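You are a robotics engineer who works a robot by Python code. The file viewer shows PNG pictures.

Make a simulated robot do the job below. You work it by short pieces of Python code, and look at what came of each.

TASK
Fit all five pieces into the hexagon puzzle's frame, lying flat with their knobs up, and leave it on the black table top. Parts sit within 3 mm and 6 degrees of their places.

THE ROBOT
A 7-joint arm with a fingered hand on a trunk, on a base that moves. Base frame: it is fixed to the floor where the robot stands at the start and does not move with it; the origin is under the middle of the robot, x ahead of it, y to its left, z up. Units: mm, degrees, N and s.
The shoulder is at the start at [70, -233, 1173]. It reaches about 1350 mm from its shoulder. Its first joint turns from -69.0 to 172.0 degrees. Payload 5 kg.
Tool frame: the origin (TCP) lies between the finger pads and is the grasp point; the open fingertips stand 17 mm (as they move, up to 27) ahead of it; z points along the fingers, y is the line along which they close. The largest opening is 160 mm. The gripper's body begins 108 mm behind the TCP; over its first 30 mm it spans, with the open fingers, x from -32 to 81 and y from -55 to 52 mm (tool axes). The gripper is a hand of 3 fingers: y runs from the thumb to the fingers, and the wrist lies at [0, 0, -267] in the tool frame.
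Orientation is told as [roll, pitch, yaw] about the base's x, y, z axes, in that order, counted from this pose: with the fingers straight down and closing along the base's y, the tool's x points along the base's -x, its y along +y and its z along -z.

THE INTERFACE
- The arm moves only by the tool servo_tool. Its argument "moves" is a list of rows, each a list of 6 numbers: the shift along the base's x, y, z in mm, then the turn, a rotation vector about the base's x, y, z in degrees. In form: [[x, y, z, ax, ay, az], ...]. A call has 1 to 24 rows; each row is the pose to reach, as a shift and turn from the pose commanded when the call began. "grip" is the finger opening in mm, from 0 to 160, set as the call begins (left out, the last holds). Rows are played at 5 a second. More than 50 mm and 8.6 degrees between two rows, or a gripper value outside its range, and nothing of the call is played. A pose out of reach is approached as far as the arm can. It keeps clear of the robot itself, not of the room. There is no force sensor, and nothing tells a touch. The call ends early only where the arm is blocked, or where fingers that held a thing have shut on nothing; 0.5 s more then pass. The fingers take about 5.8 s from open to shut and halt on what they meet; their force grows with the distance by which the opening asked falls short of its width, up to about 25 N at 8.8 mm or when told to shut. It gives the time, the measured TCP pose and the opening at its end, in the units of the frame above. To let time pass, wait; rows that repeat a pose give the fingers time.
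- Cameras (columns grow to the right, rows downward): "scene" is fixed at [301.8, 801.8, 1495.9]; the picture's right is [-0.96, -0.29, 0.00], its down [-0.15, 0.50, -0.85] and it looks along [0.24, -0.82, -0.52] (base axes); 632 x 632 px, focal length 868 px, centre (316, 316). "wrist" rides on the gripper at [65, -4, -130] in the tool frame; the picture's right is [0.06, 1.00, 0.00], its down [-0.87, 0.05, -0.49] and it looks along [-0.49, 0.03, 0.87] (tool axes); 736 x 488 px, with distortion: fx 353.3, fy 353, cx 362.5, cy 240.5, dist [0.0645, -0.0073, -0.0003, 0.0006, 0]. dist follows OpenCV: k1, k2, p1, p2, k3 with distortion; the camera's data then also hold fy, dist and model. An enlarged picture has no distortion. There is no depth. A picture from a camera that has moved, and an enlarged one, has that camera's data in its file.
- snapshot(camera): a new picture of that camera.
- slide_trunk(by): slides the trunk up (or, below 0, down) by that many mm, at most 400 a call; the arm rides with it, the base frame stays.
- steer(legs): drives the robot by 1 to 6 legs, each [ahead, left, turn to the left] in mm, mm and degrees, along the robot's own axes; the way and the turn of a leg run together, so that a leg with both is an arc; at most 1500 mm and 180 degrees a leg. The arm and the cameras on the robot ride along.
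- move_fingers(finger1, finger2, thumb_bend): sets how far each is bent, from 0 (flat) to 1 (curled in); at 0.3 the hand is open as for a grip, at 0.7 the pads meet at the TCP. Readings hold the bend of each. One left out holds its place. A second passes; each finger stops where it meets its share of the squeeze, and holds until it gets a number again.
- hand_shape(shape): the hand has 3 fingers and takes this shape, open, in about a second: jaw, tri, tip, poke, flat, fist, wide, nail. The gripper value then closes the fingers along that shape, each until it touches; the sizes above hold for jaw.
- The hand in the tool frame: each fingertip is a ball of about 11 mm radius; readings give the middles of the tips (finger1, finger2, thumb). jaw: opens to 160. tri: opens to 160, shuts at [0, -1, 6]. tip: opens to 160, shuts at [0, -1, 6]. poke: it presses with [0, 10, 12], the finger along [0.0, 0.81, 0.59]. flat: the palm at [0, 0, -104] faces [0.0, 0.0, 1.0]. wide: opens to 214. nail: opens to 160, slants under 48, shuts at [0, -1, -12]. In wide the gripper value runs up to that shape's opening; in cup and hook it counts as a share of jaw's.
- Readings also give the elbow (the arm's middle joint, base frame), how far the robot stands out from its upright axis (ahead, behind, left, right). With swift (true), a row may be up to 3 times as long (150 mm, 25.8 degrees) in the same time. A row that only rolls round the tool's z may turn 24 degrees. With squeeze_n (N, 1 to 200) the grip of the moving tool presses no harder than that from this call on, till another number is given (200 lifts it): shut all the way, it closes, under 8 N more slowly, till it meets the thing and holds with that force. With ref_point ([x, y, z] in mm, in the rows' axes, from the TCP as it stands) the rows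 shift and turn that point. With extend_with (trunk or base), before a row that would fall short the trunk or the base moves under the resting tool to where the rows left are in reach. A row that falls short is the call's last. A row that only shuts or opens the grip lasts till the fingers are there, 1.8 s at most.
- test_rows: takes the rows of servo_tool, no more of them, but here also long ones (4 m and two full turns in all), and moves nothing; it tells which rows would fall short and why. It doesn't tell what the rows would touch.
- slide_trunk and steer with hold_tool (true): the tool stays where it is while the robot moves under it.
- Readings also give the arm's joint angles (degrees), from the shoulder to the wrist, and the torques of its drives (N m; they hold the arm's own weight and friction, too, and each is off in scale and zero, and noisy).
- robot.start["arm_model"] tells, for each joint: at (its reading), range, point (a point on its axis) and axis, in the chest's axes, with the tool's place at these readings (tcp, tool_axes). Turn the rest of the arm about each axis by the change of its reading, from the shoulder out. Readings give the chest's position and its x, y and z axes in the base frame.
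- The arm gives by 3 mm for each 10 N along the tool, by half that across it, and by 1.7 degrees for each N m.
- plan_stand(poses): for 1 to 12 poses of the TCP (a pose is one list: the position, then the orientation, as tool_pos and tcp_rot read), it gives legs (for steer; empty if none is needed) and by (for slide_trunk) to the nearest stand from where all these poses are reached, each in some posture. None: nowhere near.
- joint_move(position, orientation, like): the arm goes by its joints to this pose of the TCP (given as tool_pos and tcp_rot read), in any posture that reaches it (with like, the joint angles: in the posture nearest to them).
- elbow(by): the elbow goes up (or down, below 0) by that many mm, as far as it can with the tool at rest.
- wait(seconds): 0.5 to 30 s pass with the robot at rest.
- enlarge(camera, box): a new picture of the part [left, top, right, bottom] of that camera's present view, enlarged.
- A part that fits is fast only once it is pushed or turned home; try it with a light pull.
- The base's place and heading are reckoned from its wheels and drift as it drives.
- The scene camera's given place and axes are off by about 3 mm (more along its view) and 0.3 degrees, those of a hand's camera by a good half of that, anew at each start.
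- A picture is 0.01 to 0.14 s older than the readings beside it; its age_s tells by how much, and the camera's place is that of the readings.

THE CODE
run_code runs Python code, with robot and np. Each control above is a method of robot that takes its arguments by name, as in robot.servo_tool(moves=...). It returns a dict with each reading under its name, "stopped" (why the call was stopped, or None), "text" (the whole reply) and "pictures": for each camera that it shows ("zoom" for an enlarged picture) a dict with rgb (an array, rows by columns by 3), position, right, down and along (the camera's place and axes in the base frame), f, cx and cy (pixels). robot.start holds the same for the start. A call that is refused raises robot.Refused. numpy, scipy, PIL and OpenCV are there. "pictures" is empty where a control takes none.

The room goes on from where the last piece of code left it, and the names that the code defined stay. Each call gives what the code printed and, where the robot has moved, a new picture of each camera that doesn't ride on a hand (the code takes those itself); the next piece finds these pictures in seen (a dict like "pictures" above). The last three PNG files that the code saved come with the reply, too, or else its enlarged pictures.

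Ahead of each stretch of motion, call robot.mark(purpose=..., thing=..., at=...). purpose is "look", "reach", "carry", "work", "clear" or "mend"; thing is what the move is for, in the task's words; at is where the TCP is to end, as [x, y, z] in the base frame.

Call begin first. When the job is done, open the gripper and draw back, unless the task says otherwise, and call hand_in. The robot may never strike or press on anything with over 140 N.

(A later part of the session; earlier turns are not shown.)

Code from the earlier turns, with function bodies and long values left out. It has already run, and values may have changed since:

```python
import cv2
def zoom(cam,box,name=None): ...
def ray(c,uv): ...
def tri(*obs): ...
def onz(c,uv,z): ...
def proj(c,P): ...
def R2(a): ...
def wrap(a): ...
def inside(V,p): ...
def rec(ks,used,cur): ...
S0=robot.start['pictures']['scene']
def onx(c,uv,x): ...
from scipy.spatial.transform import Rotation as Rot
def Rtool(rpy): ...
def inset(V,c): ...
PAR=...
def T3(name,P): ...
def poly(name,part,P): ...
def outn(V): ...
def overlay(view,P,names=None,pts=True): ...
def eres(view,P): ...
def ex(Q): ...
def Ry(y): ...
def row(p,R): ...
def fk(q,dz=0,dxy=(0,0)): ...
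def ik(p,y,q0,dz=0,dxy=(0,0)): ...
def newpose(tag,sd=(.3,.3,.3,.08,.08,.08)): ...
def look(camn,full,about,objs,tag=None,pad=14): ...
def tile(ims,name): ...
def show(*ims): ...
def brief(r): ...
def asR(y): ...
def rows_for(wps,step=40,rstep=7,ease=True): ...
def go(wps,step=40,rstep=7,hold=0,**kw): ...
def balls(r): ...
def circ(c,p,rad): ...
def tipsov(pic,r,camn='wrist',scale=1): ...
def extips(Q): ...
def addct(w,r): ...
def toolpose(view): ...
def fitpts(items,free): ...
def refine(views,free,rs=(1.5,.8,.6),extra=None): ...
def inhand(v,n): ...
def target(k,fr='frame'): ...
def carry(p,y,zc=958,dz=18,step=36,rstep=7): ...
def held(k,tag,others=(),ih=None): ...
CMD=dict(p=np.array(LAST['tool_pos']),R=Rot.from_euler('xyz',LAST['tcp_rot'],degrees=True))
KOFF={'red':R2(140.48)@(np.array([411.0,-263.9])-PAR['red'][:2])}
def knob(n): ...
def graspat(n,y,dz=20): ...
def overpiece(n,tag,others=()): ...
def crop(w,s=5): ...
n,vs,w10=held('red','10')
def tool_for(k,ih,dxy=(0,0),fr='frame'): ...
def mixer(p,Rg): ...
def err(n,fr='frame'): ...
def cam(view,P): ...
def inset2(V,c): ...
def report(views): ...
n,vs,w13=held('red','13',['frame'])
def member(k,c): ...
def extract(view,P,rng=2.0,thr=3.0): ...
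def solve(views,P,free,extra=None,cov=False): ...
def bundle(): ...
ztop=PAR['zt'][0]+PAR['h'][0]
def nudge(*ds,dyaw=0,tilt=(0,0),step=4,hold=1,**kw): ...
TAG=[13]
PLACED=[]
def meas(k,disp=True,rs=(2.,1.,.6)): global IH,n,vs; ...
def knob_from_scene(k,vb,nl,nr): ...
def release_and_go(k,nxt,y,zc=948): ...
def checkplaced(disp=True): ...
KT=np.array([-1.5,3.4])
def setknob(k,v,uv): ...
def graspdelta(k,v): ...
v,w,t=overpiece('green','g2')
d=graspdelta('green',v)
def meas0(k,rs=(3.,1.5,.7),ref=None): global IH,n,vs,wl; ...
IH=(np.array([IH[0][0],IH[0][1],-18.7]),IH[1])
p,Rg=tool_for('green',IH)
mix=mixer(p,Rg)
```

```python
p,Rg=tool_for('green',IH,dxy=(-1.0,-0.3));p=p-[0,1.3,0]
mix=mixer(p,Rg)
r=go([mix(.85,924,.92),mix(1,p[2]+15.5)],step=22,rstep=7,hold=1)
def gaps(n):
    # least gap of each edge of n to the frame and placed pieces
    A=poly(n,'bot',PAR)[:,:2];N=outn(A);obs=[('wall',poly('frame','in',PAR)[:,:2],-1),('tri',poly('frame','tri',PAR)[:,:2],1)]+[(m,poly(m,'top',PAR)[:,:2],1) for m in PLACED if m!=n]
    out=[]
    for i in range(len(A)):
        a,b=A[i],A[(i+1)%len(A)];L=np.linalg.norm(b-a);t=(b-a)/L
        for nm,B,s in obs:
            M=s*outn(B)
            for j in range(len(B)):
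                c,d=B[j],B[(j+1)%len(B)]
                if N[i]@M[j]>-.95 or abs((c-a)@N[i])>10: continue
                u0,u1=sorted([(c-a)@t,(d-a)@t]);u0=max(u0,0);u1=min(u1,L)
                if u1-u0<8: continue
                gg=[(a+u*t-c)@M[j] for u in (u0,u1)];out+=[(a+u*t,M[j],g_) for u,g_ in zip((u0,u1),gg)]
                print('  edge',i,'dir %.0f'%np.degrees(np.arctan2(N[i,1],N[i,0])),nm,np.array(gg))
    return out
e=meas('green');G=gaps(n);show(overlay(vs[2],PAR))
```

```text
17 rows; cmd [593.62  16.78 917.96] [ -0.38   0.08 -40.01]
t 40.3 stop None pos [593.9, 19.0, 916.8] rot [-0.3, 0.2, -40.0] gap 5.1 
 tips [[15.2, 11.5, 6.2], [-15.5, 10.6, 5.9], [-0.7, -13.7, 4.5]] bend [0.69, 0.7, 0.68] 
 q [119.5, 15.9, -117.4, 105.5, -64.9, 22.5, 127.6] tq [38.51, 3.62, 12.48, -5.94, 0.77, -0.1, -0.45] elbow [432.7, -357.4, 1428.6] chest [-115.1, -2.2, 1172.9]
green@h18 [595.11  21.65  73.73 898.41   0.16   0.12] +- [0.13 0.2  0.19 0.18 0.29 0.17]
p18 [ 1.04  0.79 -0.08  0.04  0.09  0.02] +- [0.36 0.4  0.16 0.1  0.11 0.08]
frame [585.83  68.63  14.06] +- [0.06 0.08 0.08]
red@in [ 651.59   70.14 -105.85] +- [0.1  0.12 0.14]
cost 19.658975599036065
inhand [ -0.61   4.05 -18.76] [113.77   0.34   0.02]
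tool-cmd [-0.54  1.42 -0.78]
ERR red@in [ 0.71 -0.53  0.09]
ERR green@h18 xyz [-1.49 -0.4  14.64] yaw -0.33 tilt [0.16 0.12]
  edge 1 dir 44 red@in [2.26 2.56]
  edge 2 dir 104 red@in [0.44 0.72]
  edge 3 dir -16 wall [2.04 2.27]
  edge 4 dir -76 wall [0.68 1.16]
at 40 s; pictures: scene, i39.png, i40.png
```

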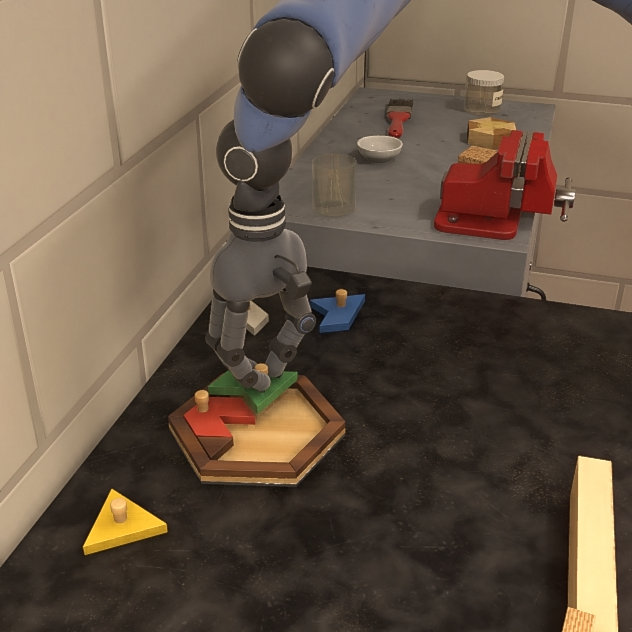

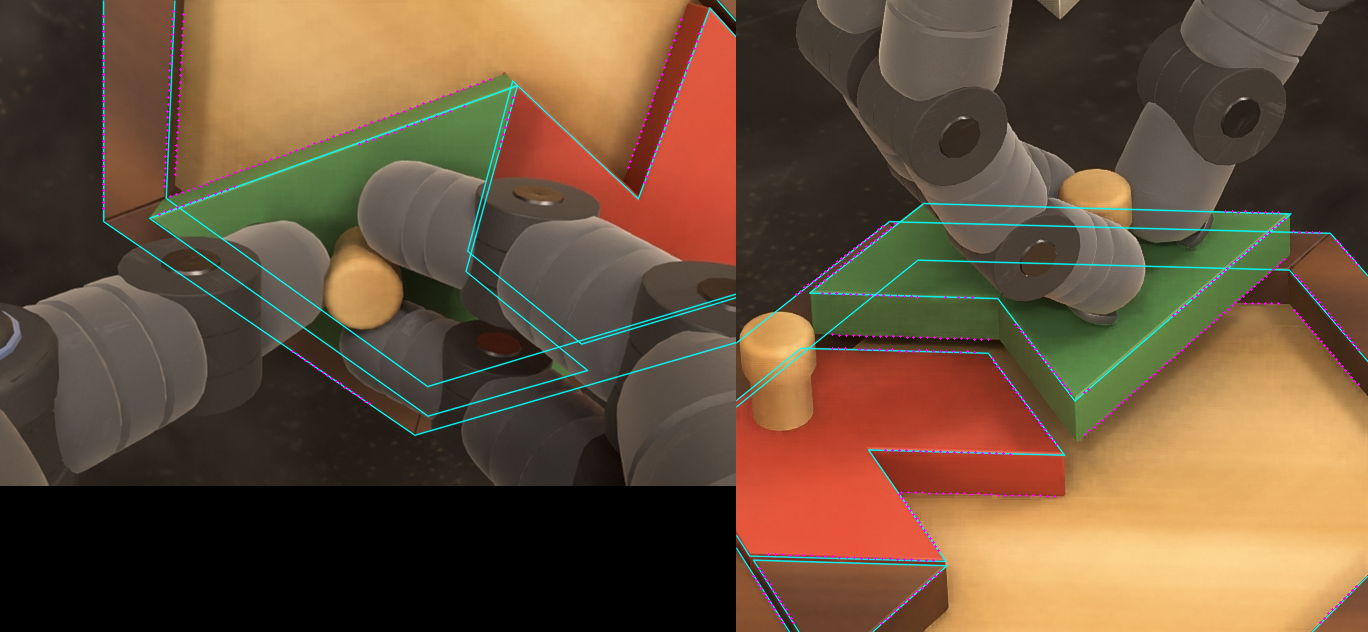

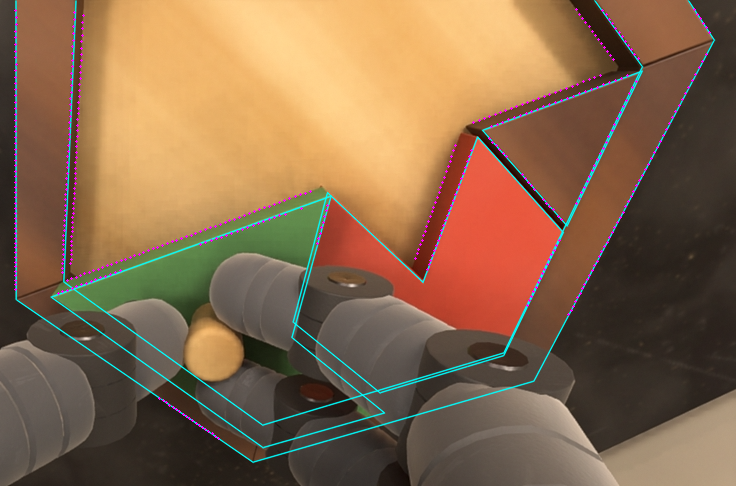

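```python
_gaps=gaps
def gaps(n):
    out=_gaps(n);A=poly(n,'bot',PAR)[:,:2];Wl=np.float32(poly('frame','in',PAR)[:,:2])
    print('  corner gaps',[round(min([cv2.pointPolygonTest(Wl,(float(a[0]),float(a[1])),True)]+[-cv2.pointPolygonTest(np.float32(B[:,:2]),(float(a[0]),float(a[1])),True) for B in [poly('frame','tri',PAR)]+[poly(m,'top',PAR) for m in PLACED if m!=n]]),2) for a in A]);return out
nudge((0.7,-0.05,-1.5),(0.7,-0.05,-7),dyaw=0.3,step=3)
e=meas('green');G=gaps(n)
```

```text
5 rows; cmd [594.32  16.73 910.96] [ -0.38   0.08 -39.71]
t 41.4 stop None pos [593.3, 17.0, 911.9] rot [-0.2, 0.2, -40.0] gap 5.0 
 tips [[15.2, 11.5, 6.2], [-15.0, 8.8, 5.2], [-0.3, -15.2, 5.1]] bend [0.7, 0.7, 0.68] 
 q [119.7, 15.7, -118.2, 105.6, -63.9, 22.4, 127.8] tq [36.56, 4.13, 11.24, -7.09, 0.8, -0.39, -0.41] elbow [431.9, -352.6, 1430.1] chest [-116.8, -2.8, 1171.7]
green@h19 [595.75  22.85  73.   893.33   4.36  -3.65] +- [0.15 0.2  0.22 0.21 0.43 0.18]
p19 [0.65 0.65 0.47 0.06 0.12 0.02] +- [0.41 0.41 0.17 0.11 0.13 0.08]
frame [585.85  68.6   14.02] +- [0.06 0.08 0.08]
red@in [ 651.7    70.28 -105.82] +- [0.11 0.11 0.13]
cost 17.710210421690103
inhand [ -0.87   4.82 -18.42] [113.07   5.91  -0.16]
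tool-cmd [-0.92  1.9   0.81]
ERR red@in [ 0.8  -0.32  0.16]
ERR green@h19 xyz [-0.85  0.83  9.57] yaw -1.02 tilt [ 4.36 -3.65]
  edge 1 dir 43 red@in [-0.33  0.47]
  edge 2 dir 103 red@in [-0.76  0.17]
  edge 3 dir -17 wall [0.9  1.56]
  edge 4 dir -77 wall [1.78 3.45]
  corner gaps [2.75, 1.81, 0.47, 0.17, 1.56]
at 41 s; pictures: scene, i41.png
```

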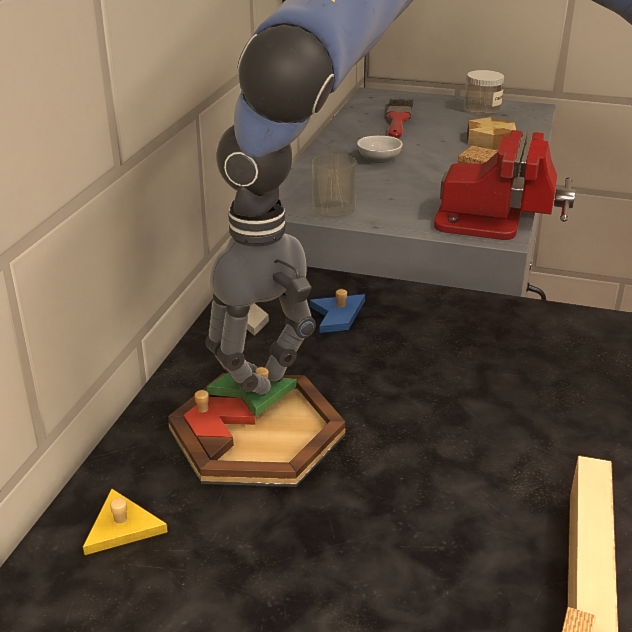

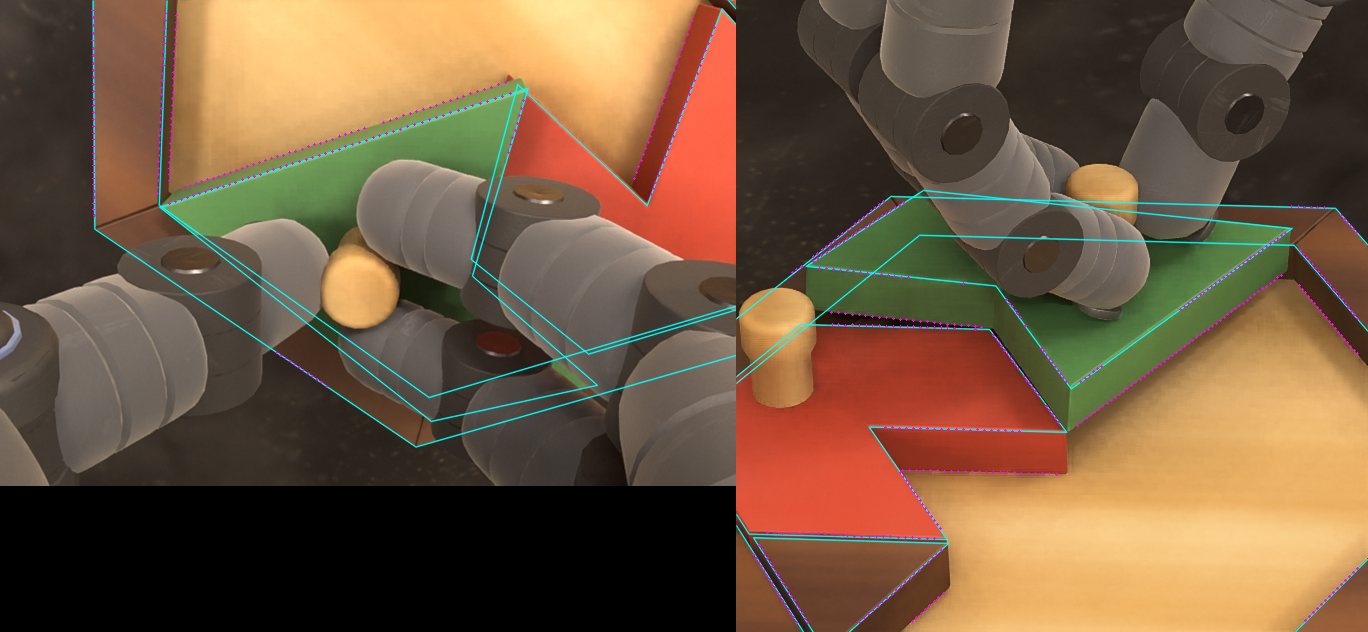

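```python
def piece_move(steps,step=2.,hold=1):
    # steps: (shift of the middle of the piece's underside, rotation vector), each from now
    R,p=T3(n,PAR);b=p+R@[0,0,-PAR['h'][0]];t,_=toolpose(vs[0]);wps=[]
    for d,rv in steps:
        Rr=Rot.from_rotvec(rv,degrees=True);wps.append((CMD['p']+np.array(d)+Rr.apply(t-b)-(t-b),Rr*CMD['R']))
    return go(wps,step=step,rstep=2,hold=hold)
def predict(d,rv):
    R,p=T3(n,PAR);b=p+R@[0,0,-PAR['h'][0]];Rr=Rot.from_rotvec(rv,degrees=True);Rn=Rr*Rot.from_matrix(R);pn=b+d+Rr.apply(p-b)
    z=Rn.apply([0,0,1]);tl=np.cross([0,0,1],z);yaw=(Rot.from_rotvec(tl).inv()*Rn).as_rotvec(degrees=True)[2]
    m=n.split('@')[0]+'@pred';PAR[m]=np.r_[pn[:2],yaw,pn[2],np.degrees(tl[:2])];err(m);gaps(m);print('  corner heights',poly(m,'bot',PAR)[:,2]-PAR['zt']-PAR['ff'])
robot.mark(purpose='mend',thing='green puzzle piece',at=(CMD['p']+[0,-2,0]).tolist())
predict([0.2,-2.0,0],[0,0,1.0])
piece_move([([0.2,-2.0,0.4],[0,0,1.0])],step=1.)
e=meas('green');predict([0,0,0],[0,0,0])
```

```text
ERR green@pred xyz [-0.63 -1.18  9.57] yaw -0.02 tilt [ 4.42 -3.57]
  edge 1 dir 44 red@in [1.58 1.69]
  edge 2 dir 104 red@in [0.83 1.05]
  edge 3 dir -16 wall [0.86 0.8 ]
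  edge 4 dir -76 wall [0.53 0.76]
  corner gaps [0.76, 1.7, 1.69, 0.86, 0.53]
  corner heights [ 4.96 12.48 11.97 15.25 11.52]
4 rows; cmd [594.61  14.67 911.36] [ -0.38   0.08 -38.71]
t 42.3 stop None pos [594.7, 16.3, 910.6] rot [-0.3, 0.0, -38.7] gap 4.8 
 tips [[15.2, 11.5, 6.2], [-15.2, 10.3, 6.4], [-0.3, -15.2, 5.1]] bend [0.7, 0.7, 0.68] 
 q [119.7, 15.7, -118.4, 105.6, -63.9, 22.3, 126.5] tq [38.62, 3.03, 12.57, -7.22, 0.45, -0.19, -0.36] elbow [431.9, -352.6, 1430.1] chest [-116.5, -2.6, 1171.6]
green@h20 [596.59  20.83  73.98 892.04   3.35  -2.54] +- [0.17 0.22 0.23 0.24 0.46 0.19]
p20 [-0.36  1.59  0.87  0.19  0.18 -0.1 ] +- [0.41 0.56 0.19 0.14 0.13 0.1 ]
frame [585.82  68.6   14.06] +- [0.06 0.09 0.08]
red@in [ 651.64   70.26 -105.7 ] +- [0.11 0.12 0.15]
cost 19.315900739382982
inhand [ -0.92   4.77 -18.72] [112.83   4.48  -0.07]
tool-cmd [-0.2   1.89 -0.58]
ERR red@in [ 0.77 -0.38  0.24]
ERR green@h20 xyz [-0.02 -1.2   8.27] yaw -0.08 tilt [ 3.35 -2.54]
ERR green@pred xyz [-0.02 -1.2   8.27] yaw -0.08 tilt [ 3.35 -2.54]
  edge 1 dir 44 red@in [1.22 1.43]
  edge 2 dir 104 red@in [1.04 1.32]
  edge 3 dir -16 wall [0.3  0.32]
  edge 4 dir -76 wall [0.18 0.41]
  corner gaps [0.41, 1.24, 1.48, 0.3, 0.18]
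  corner heights [ 4.86 10.5  10.03 12.4   9.61]
at 42 s; pictures: scene, i42.png
```

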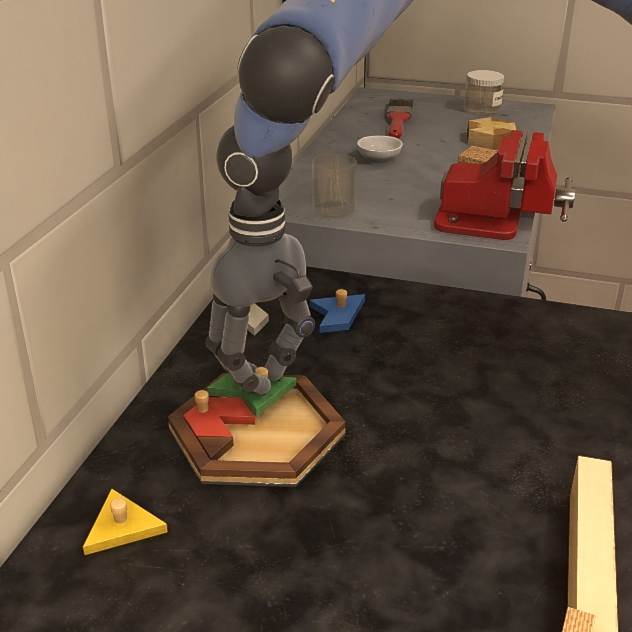

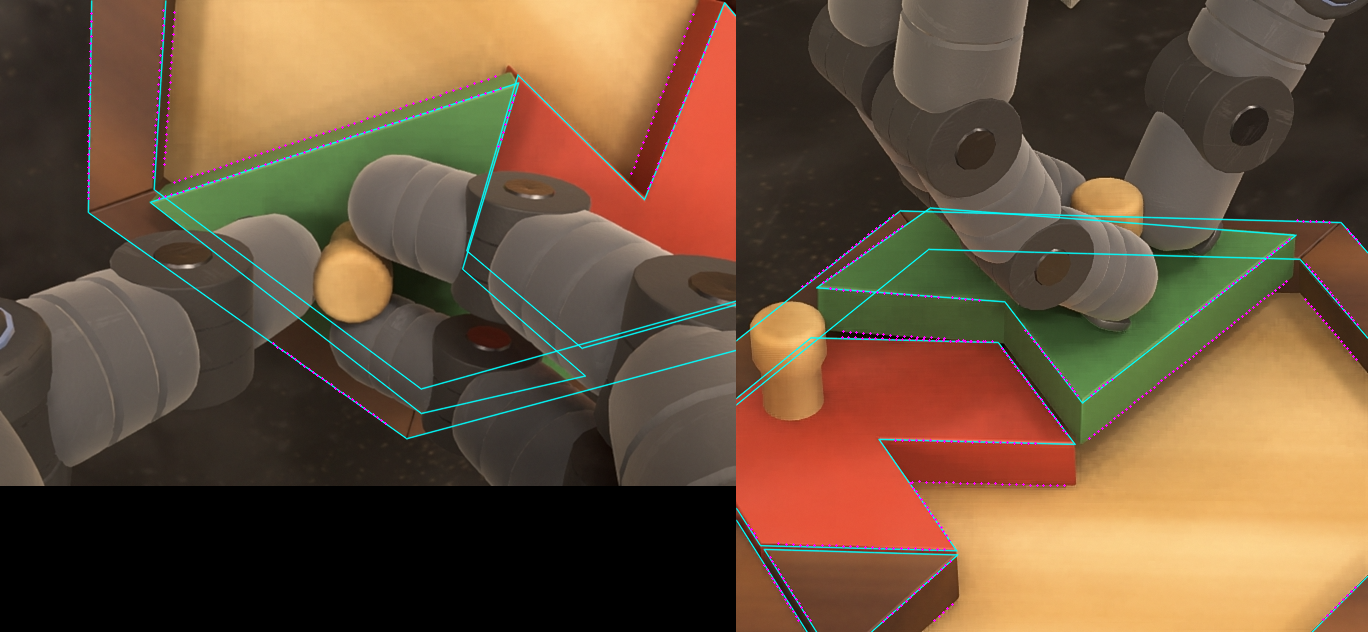

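```python
predict([-0.6,0,-2],[-3,2.3,0])
piece_move([([-0.7,0,0.5],[-0.6,0.5,0]),([-0.7,0,-2],[-3,2.3,0])],step=1.)
e=meas('green');predict([0,0,0],[0,0,0])
```

```text
ERR green@pred xyz [-0.16 -0.61  6.3 ] yaw -0.08 tilt [ 0.35 -0.24]
  edge 1 dir 44 red@in [1.57 1.8 ]
  edge 2 dir 104 red@in [0.86 1.08]
  edge 3 dir -16 wall [0.82 0.88]
  edge 4 dir -76 wall [0.36 0.48]
  corner gaps [0.48, 1.71, 1.8, 0.82, 0.36]
  corner heights [5.96 6.54 6.48 6.71 6.42]
7 rows; cmd [595.12  16.25 909.66] [ -4.16   0.   -38.71]
t 43.8 stop None pos [595.7, 16.5, 907.7] rot [-4.1, 0.0, -38.7] gap 4.8 
 tips [[15.2, 11.5, 6.2], [-15.2, 10.3, 6.4], [-0.3, -15.2, 5.1]] bend [0.7, 0.7, 0.68] 
 q [119.6, 13.1, -119.2, 102.8, -66.3, 25.6, 125.0] tq [37.71, 5.24, 12.56, -7.32, -0.02, -0.1, -0.27] elbow [440.4, -326.4, 1430.5] chest [-116.3, -2.3, 1171.7]
green@h21 [596.51  21.37  73.99 889.83  -0.73   0.57] +- [0.13 0.19 0.18 0.18 0.28 0.16]
p21 [-1.09  0.7  -0.51  0.05  0.23  0.01] +- [0.4  0.39 0.15 0.1  0.13 0.08]
frame [585.85  68.61  14.  ] +- [0.06 0.08 0.08]
red@in [ 651.62   70.36 -105.75] +- [0.1  0.11 0.13]
cost 14.195844143305116
inhand [ -0.88   4.66 -18.57] [112.76   3.24  -0.14]
tool-cmd [ 0.04  1.96 -0.97]
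ERR red@in [ 0.73 -0.23  0.25]
ERR green@h21 xyz [-0.07 -0.66  6.07] yaw -0.01 tilt [-0.73  0.57]
ERR green@pred xyz [-0.07 -0.66  6.07] yaw -0.01 tilt [-0.73  0.57]
  edge 1 dir 44 red@in [1.92 2.11]
  edge 2 dir 104 red@in [1.22 1.4 ]
  edge 3 dir -16 wall [0.86 0.87]
  edge 4 dir -76 wall [0.17 0.19]
  corner gaps [0.19, 1.97, 2.12, 0.86, 0.17]
  corner heights [6.83 5.6  5.68 5.15 5.77]
at 44 s; pictures: scene, i43.png
```

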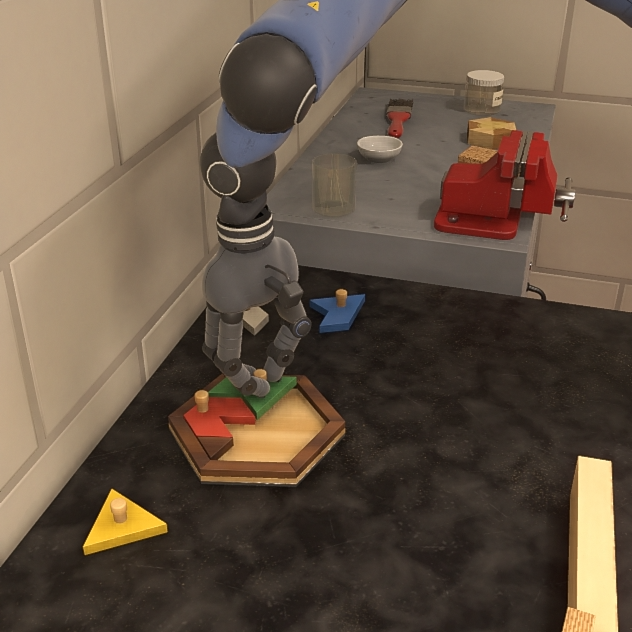

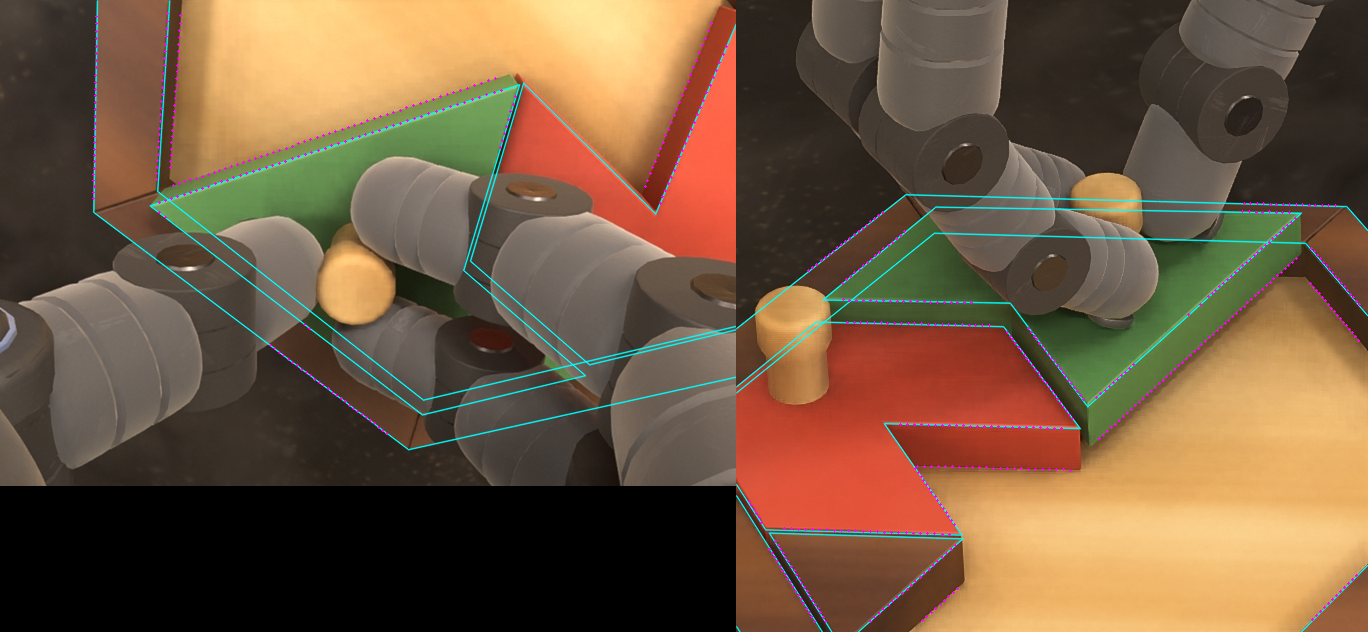

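```python
robot.mark(purpose='carry',thing='green puzzle piece',at=(CMD['p']+[0.5,0,-6]).tolist())
piece_move([([0.8,0.2,-6.0],[0.7,-0.55,0])],step=3.)
e=meas('green');predict([0,0,0],[0,0,0])
```

```text
4 rows; cmd [595.63  16.08 903.61] [ -3.26   0.01 -38.71]
t 44.7 stop None pos [595.3, 17.4, 901.9] rot [-3.4, 0.1, -38.7] gap 4.8 
 tips [[15.2, 11.5, 6.2], [-15.2, 10.3, 6.4], [-0.3, -15.2, 5.1]] bend [0.7, 0.7, 0.68] 
 q [119.1, 13.6, -119.1, 103.3, -65.7, 24.5, 125.3] tq [39.8, 4.97, 12.2, -6.77, 0.67, 0.12, -0.61] elbow [437.9, -334.2, 1426.3] chest [-116.4, -2.6, 1171.7]
green@h22 [596.3   21.34  73.96 884.02  -0.46   0.31] +- [0.14 0.19 0.2  0.19 0.29 0.17]
p22 [ 0.49  0.74  0.52  0.07  0.06 -0.01] +- [0.31 0.42 0.13 0.11 0.1  0.08]
frame [585.86  68.59  14.01] +- [0.06 0.07 0.07]
red@in [ 651.63   70.33 -105.77] +- [0.1  0.11 0.13]
cost 19.650823492164673
inhand [ -0.84   4.63 -18.6 ] [112.64   2.88  -0.32]
tool-cmd [-0.8   1.94 -0.74]
ERR red@in [ 0.72 -0.25  0.22]
ERR green@h22 xyz [-0.3  -0.66  0.26] yaw -0.05 tilt [-0.46  0.31]
ERR green@pred xyz [-0.3  -0.66  0.26] yaw -0.05 tilt [-0.46  0.31]
  edge 1 dir 44 red@in [1.98 2.18]
  edge 2 dir 104 red@in [1.15 1.34]
  edge 3 dir -16 wall [1.02 1.05]
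  edge 4 dir -76 wall [0.23 0.31]
  corner gaps [0.31, 2.06, 2.18, 1.02, 0.23]
  corner heights [ 0.7  -0.05  0.03 -0.26  0.11]
at 45 s; pictures: scene, i44.png
```

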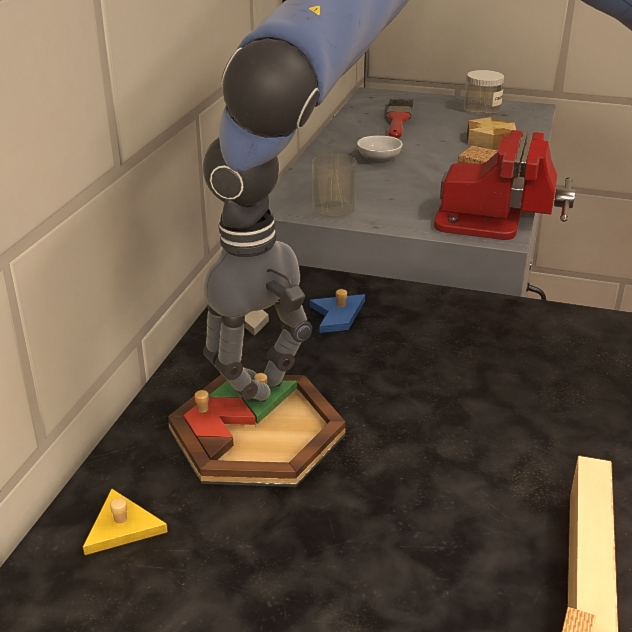

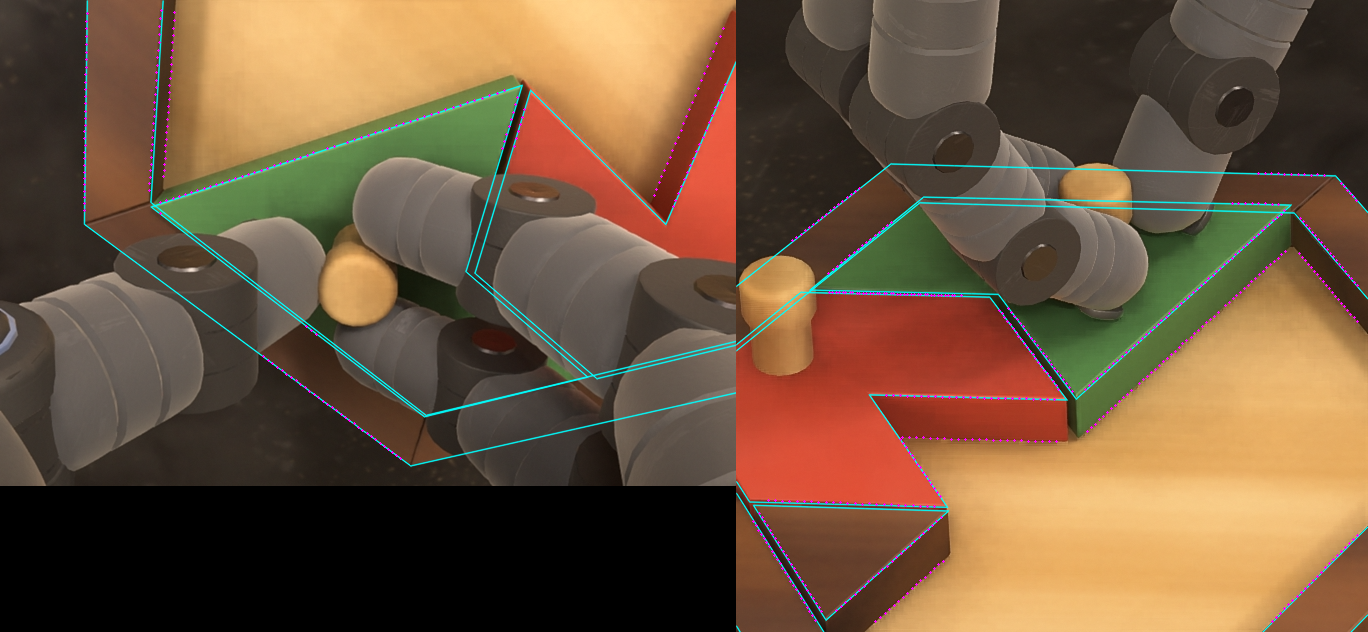

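```python
nudge((1.0,0.15,0),hold=1)
e=meas('green',disp=False);predict([0,0,0],[0,0,0]);show(overlay(vs[1],PAR))
```

```text
2 rows; cmd [596.63  16.23 903.61] [ -3.26   0.01 -38.71]
t 45.2 stop None pos [596.0, 17.0, 902.0] rot [-3.4, 0.2, -38.7] gap 4.8 
 tips [[15.2, 11.5, 6.2], [-15.2, 10.3, 6.4], [-0.3, -15.2, 5.1]] bend [0.7, 0.7, 0.68] 
 q [119.1, 13.6, -119.1, 103.2, -65.7, 24.6, 125.2] tq [39.2, 3.92, 11.6, -6.67, 0.4, -0.23, -0.33] elbow [437.9, -334.2, 1426.3] chest [-116.4, -2.5, 1171.7]
green@h23 [597.33  21.43  74.01 883.63  -0.21   0.06] +- [0.14 0.18 0.2  0.18 0.3  0.17]
p23 [ 1.31  1.47  0.78  0.06  0.1  -0.02] +- [0.36 0.39 0.14 0.11 0.12 0.08]
frame [585.86  68.58  14.02] +- [0.06 0.07 0.07]
red@in [ 651.62   70.32 -105.78] +- [0.1  0.11 0.13]
cost 20.78897363707086
inhand [ -0.84   4.63 -18.64] [112.7    3.22  -0.37]
tool-cmd [-0.76  1.87 -1.09]
ERR red@in [ 0.71 -0.26  0.2 ]
ERR green@h23 xyz [ 0.73 -0.57 -0.14] yaw -0.01 tilt [-0.21  0.06]
ERR green@pred xyz [ 0.73 -0.57 -0.14] yaw -0.01 tilt [-0.21  0.06]
  edge 1 dir 44 red@in [1.15 1.3 ]
  edge 2 dir 104 red@in [1.25 1.41]
  edge 3 dir -16 wall [0.06 0.06]
  edge 4 dir -76 wall [0.14 0.16]
  corner gaps [0.16, 1.15, 1.47, 0.06, 0.06]
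  corner heights [ 0.02 -0.29 -0.21 -0.29 -0.14]
at 45 s; pictures: scene, i45.png
```

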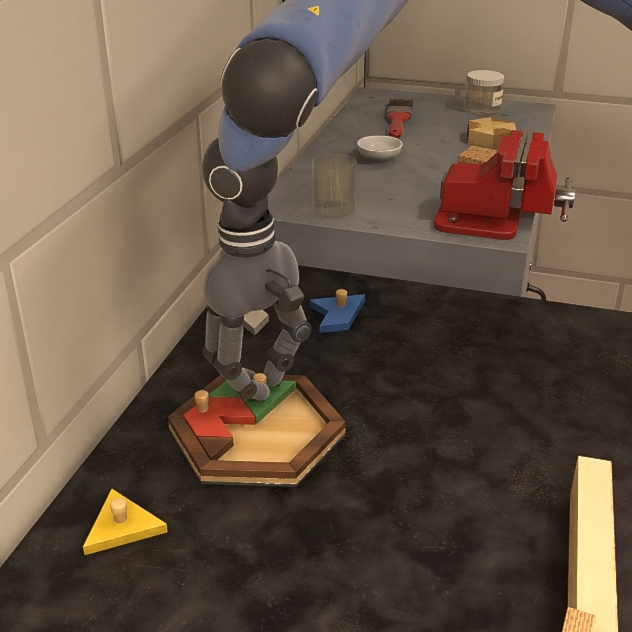

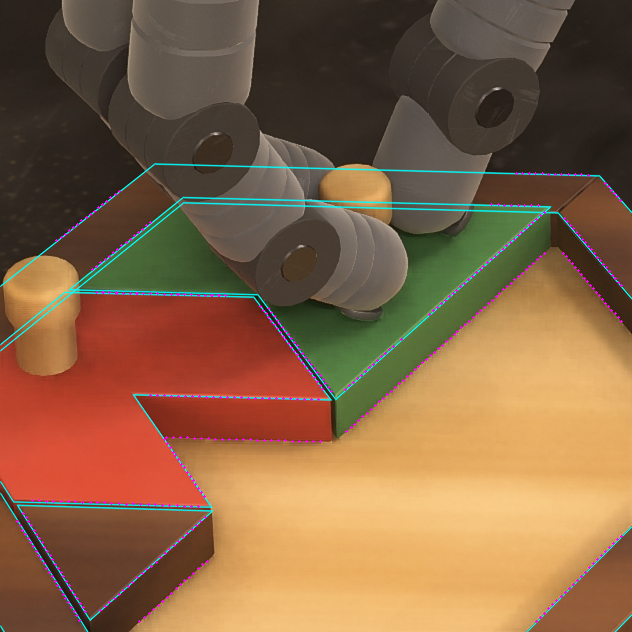

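```python
g=release_and_go('green','blue',-18)
v,w,t=overpiece('blue','b1');show(overlay(v,PAR),w['rgb'])
vv=checkplaced()
```

```text
10 rows; cmd [ 562.99 -228.18  925.67] [  0.   0. -18.]
t 49.1 stop None pos [564.0, -225.9, 925.5] rot [-0.1, 0.2, -18.1] gap 19.4 
 tips [[15.2, 19.8, 6.0], [-15.5, 20.1, 6.1], [-0.9, -20.9, 5.0]] bend [0.65, 0.65, 0.65] 
 q [126.2, 38.6, -125.7, 116.8, -67.8, 19.4, 91.1] tq [34.54, -11.63, 12.17, -5.45, 0.43, 0.08, -0.38] elbow [331.8, -559.2, 1426.5] chest [-118.6, -5.2, 1171.7]
pb1 [-0.31 -0.39 -0.19 -0.02  0.02 -0.02] +- [0.38 0.42 0.34 0.12 0.11 0.1 ]
cost 0.39098280389209494
tool by picture [ 563.5  -225.92  925.27] [ -0.2    0.07 -18.07] cmd [ 562.99 -228.18  925.67] knob in tool [ 0.64  2.22 53.59]
frame [585.88  68.66  14.03] +- [0.04 0.04 0.05]
red@in [ 651.51   70.29 -105.84] +- [0.06 0.08 0.12]
green@in [597.52  22.    74.17] +- [0.06 0.09 0.12]
cost 49.496840514455805
ERR red@in [ 0.59 -0.38  0.13]
ERR green@in [ 0.89 -0.08  0.13]
at 49 s; pictures: scene, i46.png, i47.png
```

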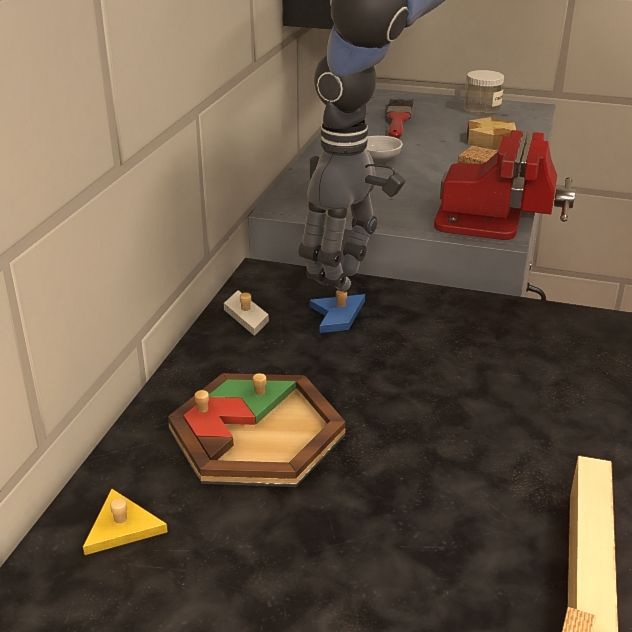

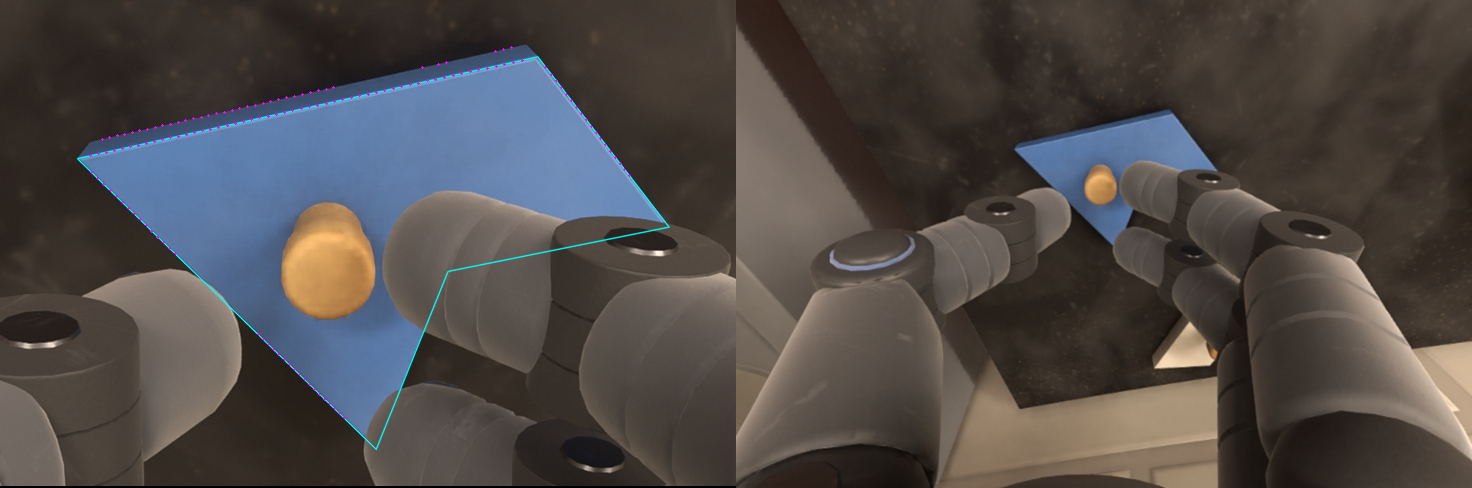

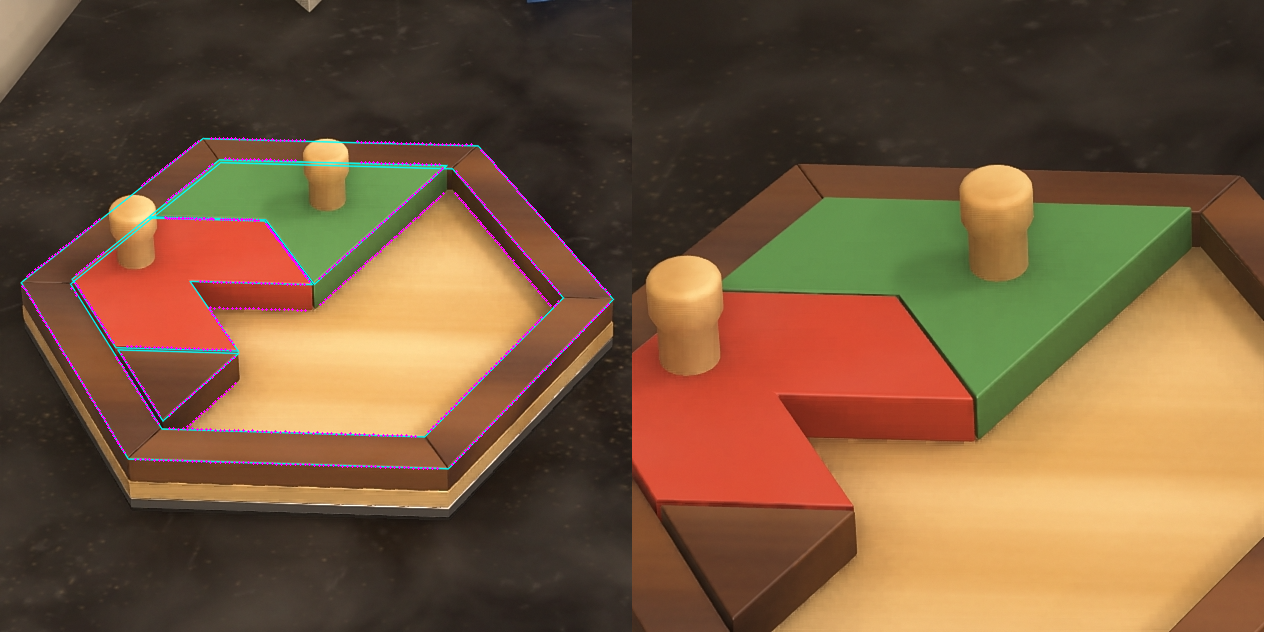

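```python
setknob('blue',v,(328,270))
def descend_and_close(k,v,tag):
    global IH
    d=graspdelta(k,v)
    nudge(d*[1,1,.4],d,step=11)
    v,w,t=overpiece(k,tag);d=graspdelta(k,v);IH=inhand(v,k);print(IH[0],IH[1].as_euler('zxy',degrees=True))
    if np.linalg.norm(d)>2.5:
        show(overlay(v,PAR));print('not centred');return
    if np.linalg.norm(d[:2])>0.7:
        d=0.7*d;IH=(IH[0]-CMD['R'].inv().apply(d),IH[1]);nudge(d,hold=6,grip=2.5,squeeze_n=4)
    else: brief(robot.servo_tool(moves=[[0]*6],grip=2.5,squeeze_n=4))
    meas0(k)
descend_and_close('blue',v,'b2')
```

```text
koff [ 0.54 -1.03] [-0.66 -1.7 ]
delta [ -1.74   0.6  -33.78]
5 rows; cmd [ 561.25 -227.58  891.89] [  0.   0. -18.]
t 50.5 stop None pos [561.9, -225.7, 891.4] rot [-0.1, 0.2, -18.1] gap 19.4 
 tips [[15.2, 19.8, 6.0], [-15.5, 20.1, 6.1], [-0.9, -20.9, 5.0]] bend [0.65, 0.65, 0.65] 
 q [123.3, 38.7, -125.9, 117.1, -66.6, 16.3, 91.6] tq [34.98, -10.65, 12.77, -5.2, 0.64, -0.05, -0.36] elbow [341.8, -561.9, 1404.0] chest [-118.6, -5.3, 1171.7]
pb2 [ 0.05 -0.14 -0.45 -0.    0.   -0.01] +- [0.32 0.35 0.37 0.11 0.11 0.1 ]
cost 0.27054550254623067
tool by picture [ 561.42 -225.25  891.24] [ -0.12   0.13 -18.04] cmd [ 561.25 -227.58  891.89] knob in tool [-1.87  3.42 19.56]
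delta [ 0.36 -0.1   0.24]
[  2.64   1.76 -19.56] [-134.05    0.12   -0.13]
t 51.9 stop None pos [561.8, -226.0, 891.7] rot [-0.1, 0.2, -18.1] gap 3.5 
 tips [[15.3, 11.5, 6.5], [-15.3, 12.6, 6.5], [0.1, -12.8, 5.0]] bend [0.7, 0.69, 0.69] 
 q [123.3, 38.8, -125.9, 117.2, -66.6, 16.3, 91.6] tq [35.43, -9.63, 12.44, -5.42, 0.64, -0.03, -0.32] elbow [340.2, -560.0, 1408.7] chest [-118.5, -5.3, 1171.7]
blue@h24 [ 564.43 -222.59 -152.98  872.34   -0.29   -0.09] +- [0.3  0.93 0.24 0.58 0.2  0.27]
p24 [ 0.03  0.29 -0.38  0.02  0.01  0.  ] +- [0.42 0.9  0.64 0.12 0.11 0.12]
cost 0.6263755913910639
inhand [  2.34   3.38 -19.24] [-134.95   -0.16   -0.33]
at 52 s; pictures: scene, i48.png, i49.png
```

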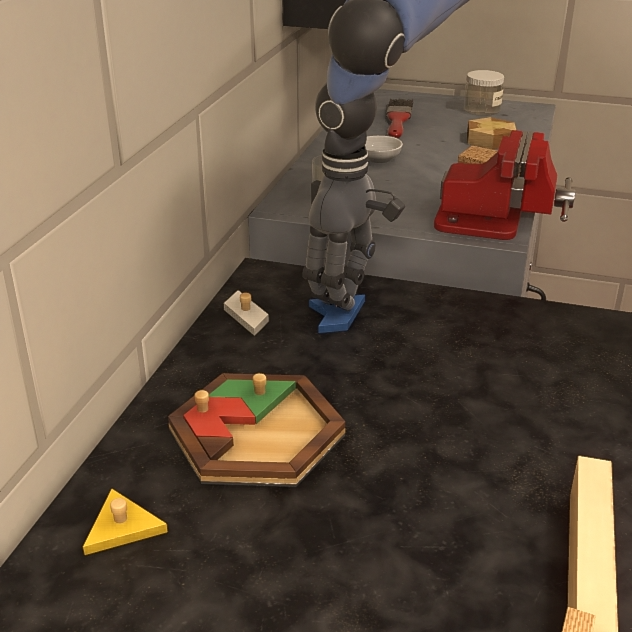

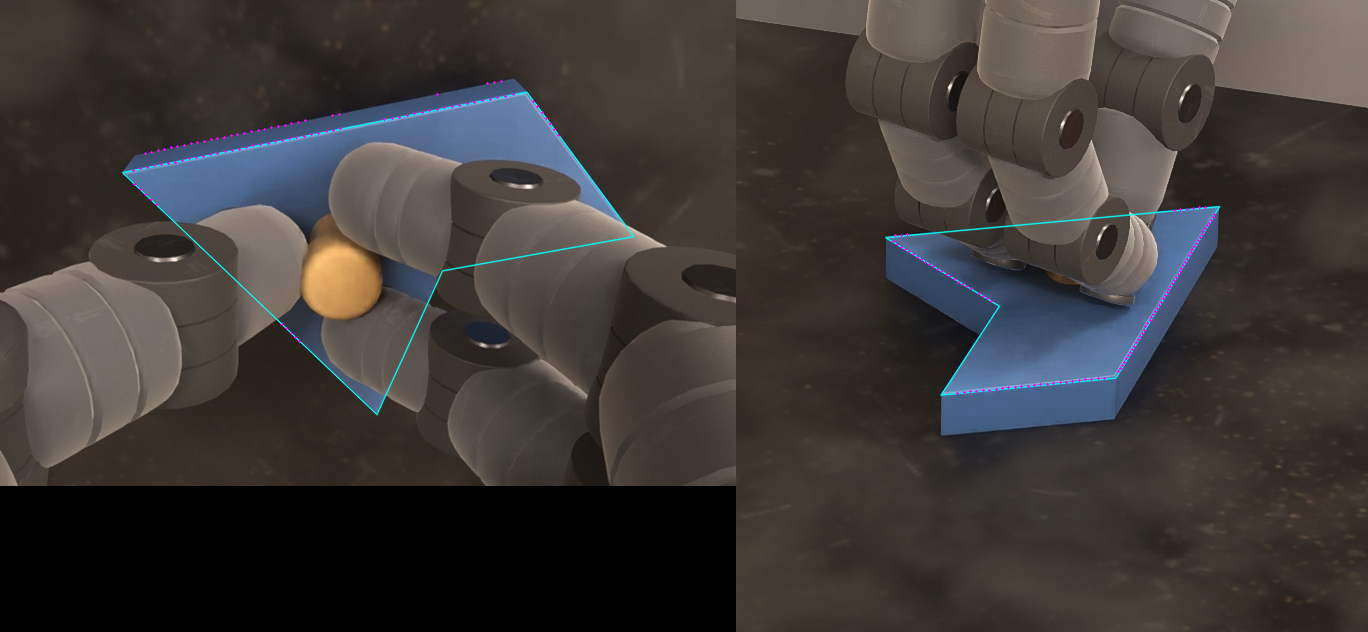

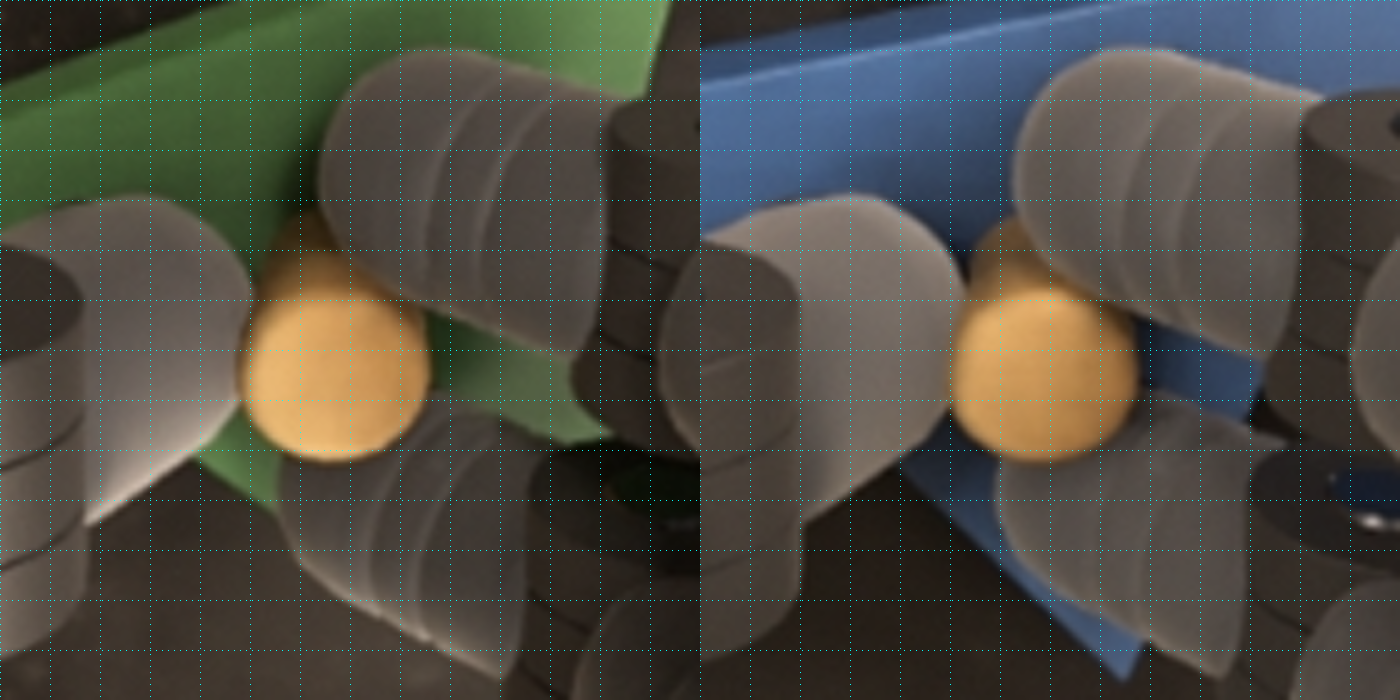

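```python
p,Rg=tool_for('blue',IH);print(p,Rg.as_euler('xyz',degrees=True))
robot.mark(purpose='carry',thing='blue puzzle piece',at=p.tolist())
mix=mixer(p,Rg)
r=go([mix(0.0,903,.0),mix(.07,920,.15)],step=12,rstep=5)
meas0('blue')
```

```text
[576.55  88.48 903.01] [  0.16   0.33 -31.02]
5 rows; cmd [ 562.32 -205.46  920.  ] [  0.03   0.05 -19.95]
t 53.4 stop None pos [563.3, -203.6, 919.5] rot [0.0, 0.1, -19.8] gap 3.1 
 tips [[15.3, 11.5, 6.5], [-15.3, 12.6, 6.5], [0.1, -12.8, 5.0]] bend [0.7, 0.69, 0.69] 
 q [124.9, 37.0, -124.3, 116.8, -67.4, 19.0, 95.1] tq [33.96, -7.72, 12.48, -7.49, 0.72, -0.11, -0.36] elbow [345.2, -544.8, 1422.3] chest [-115.9, -4.4, 1170.3]
blue@h25 [ 566.02 -201.06 -154.8   899.25    0.38   -0.4 ] +- [0.41 1.5  0.18 0.92 0.15 0.26]
p25 [ 0.83  1.25 -0.49  0.04 -0.01  0.01] +- [0.53 1.53 0.94 0.13 0.12 0.11]
cost 2.1462037863928387
inhand [  2.31   3.46 -19.43] [-135.      0.39   -0.4 ]
at 53 s; pictures: scene, i50.png, i51.png
```

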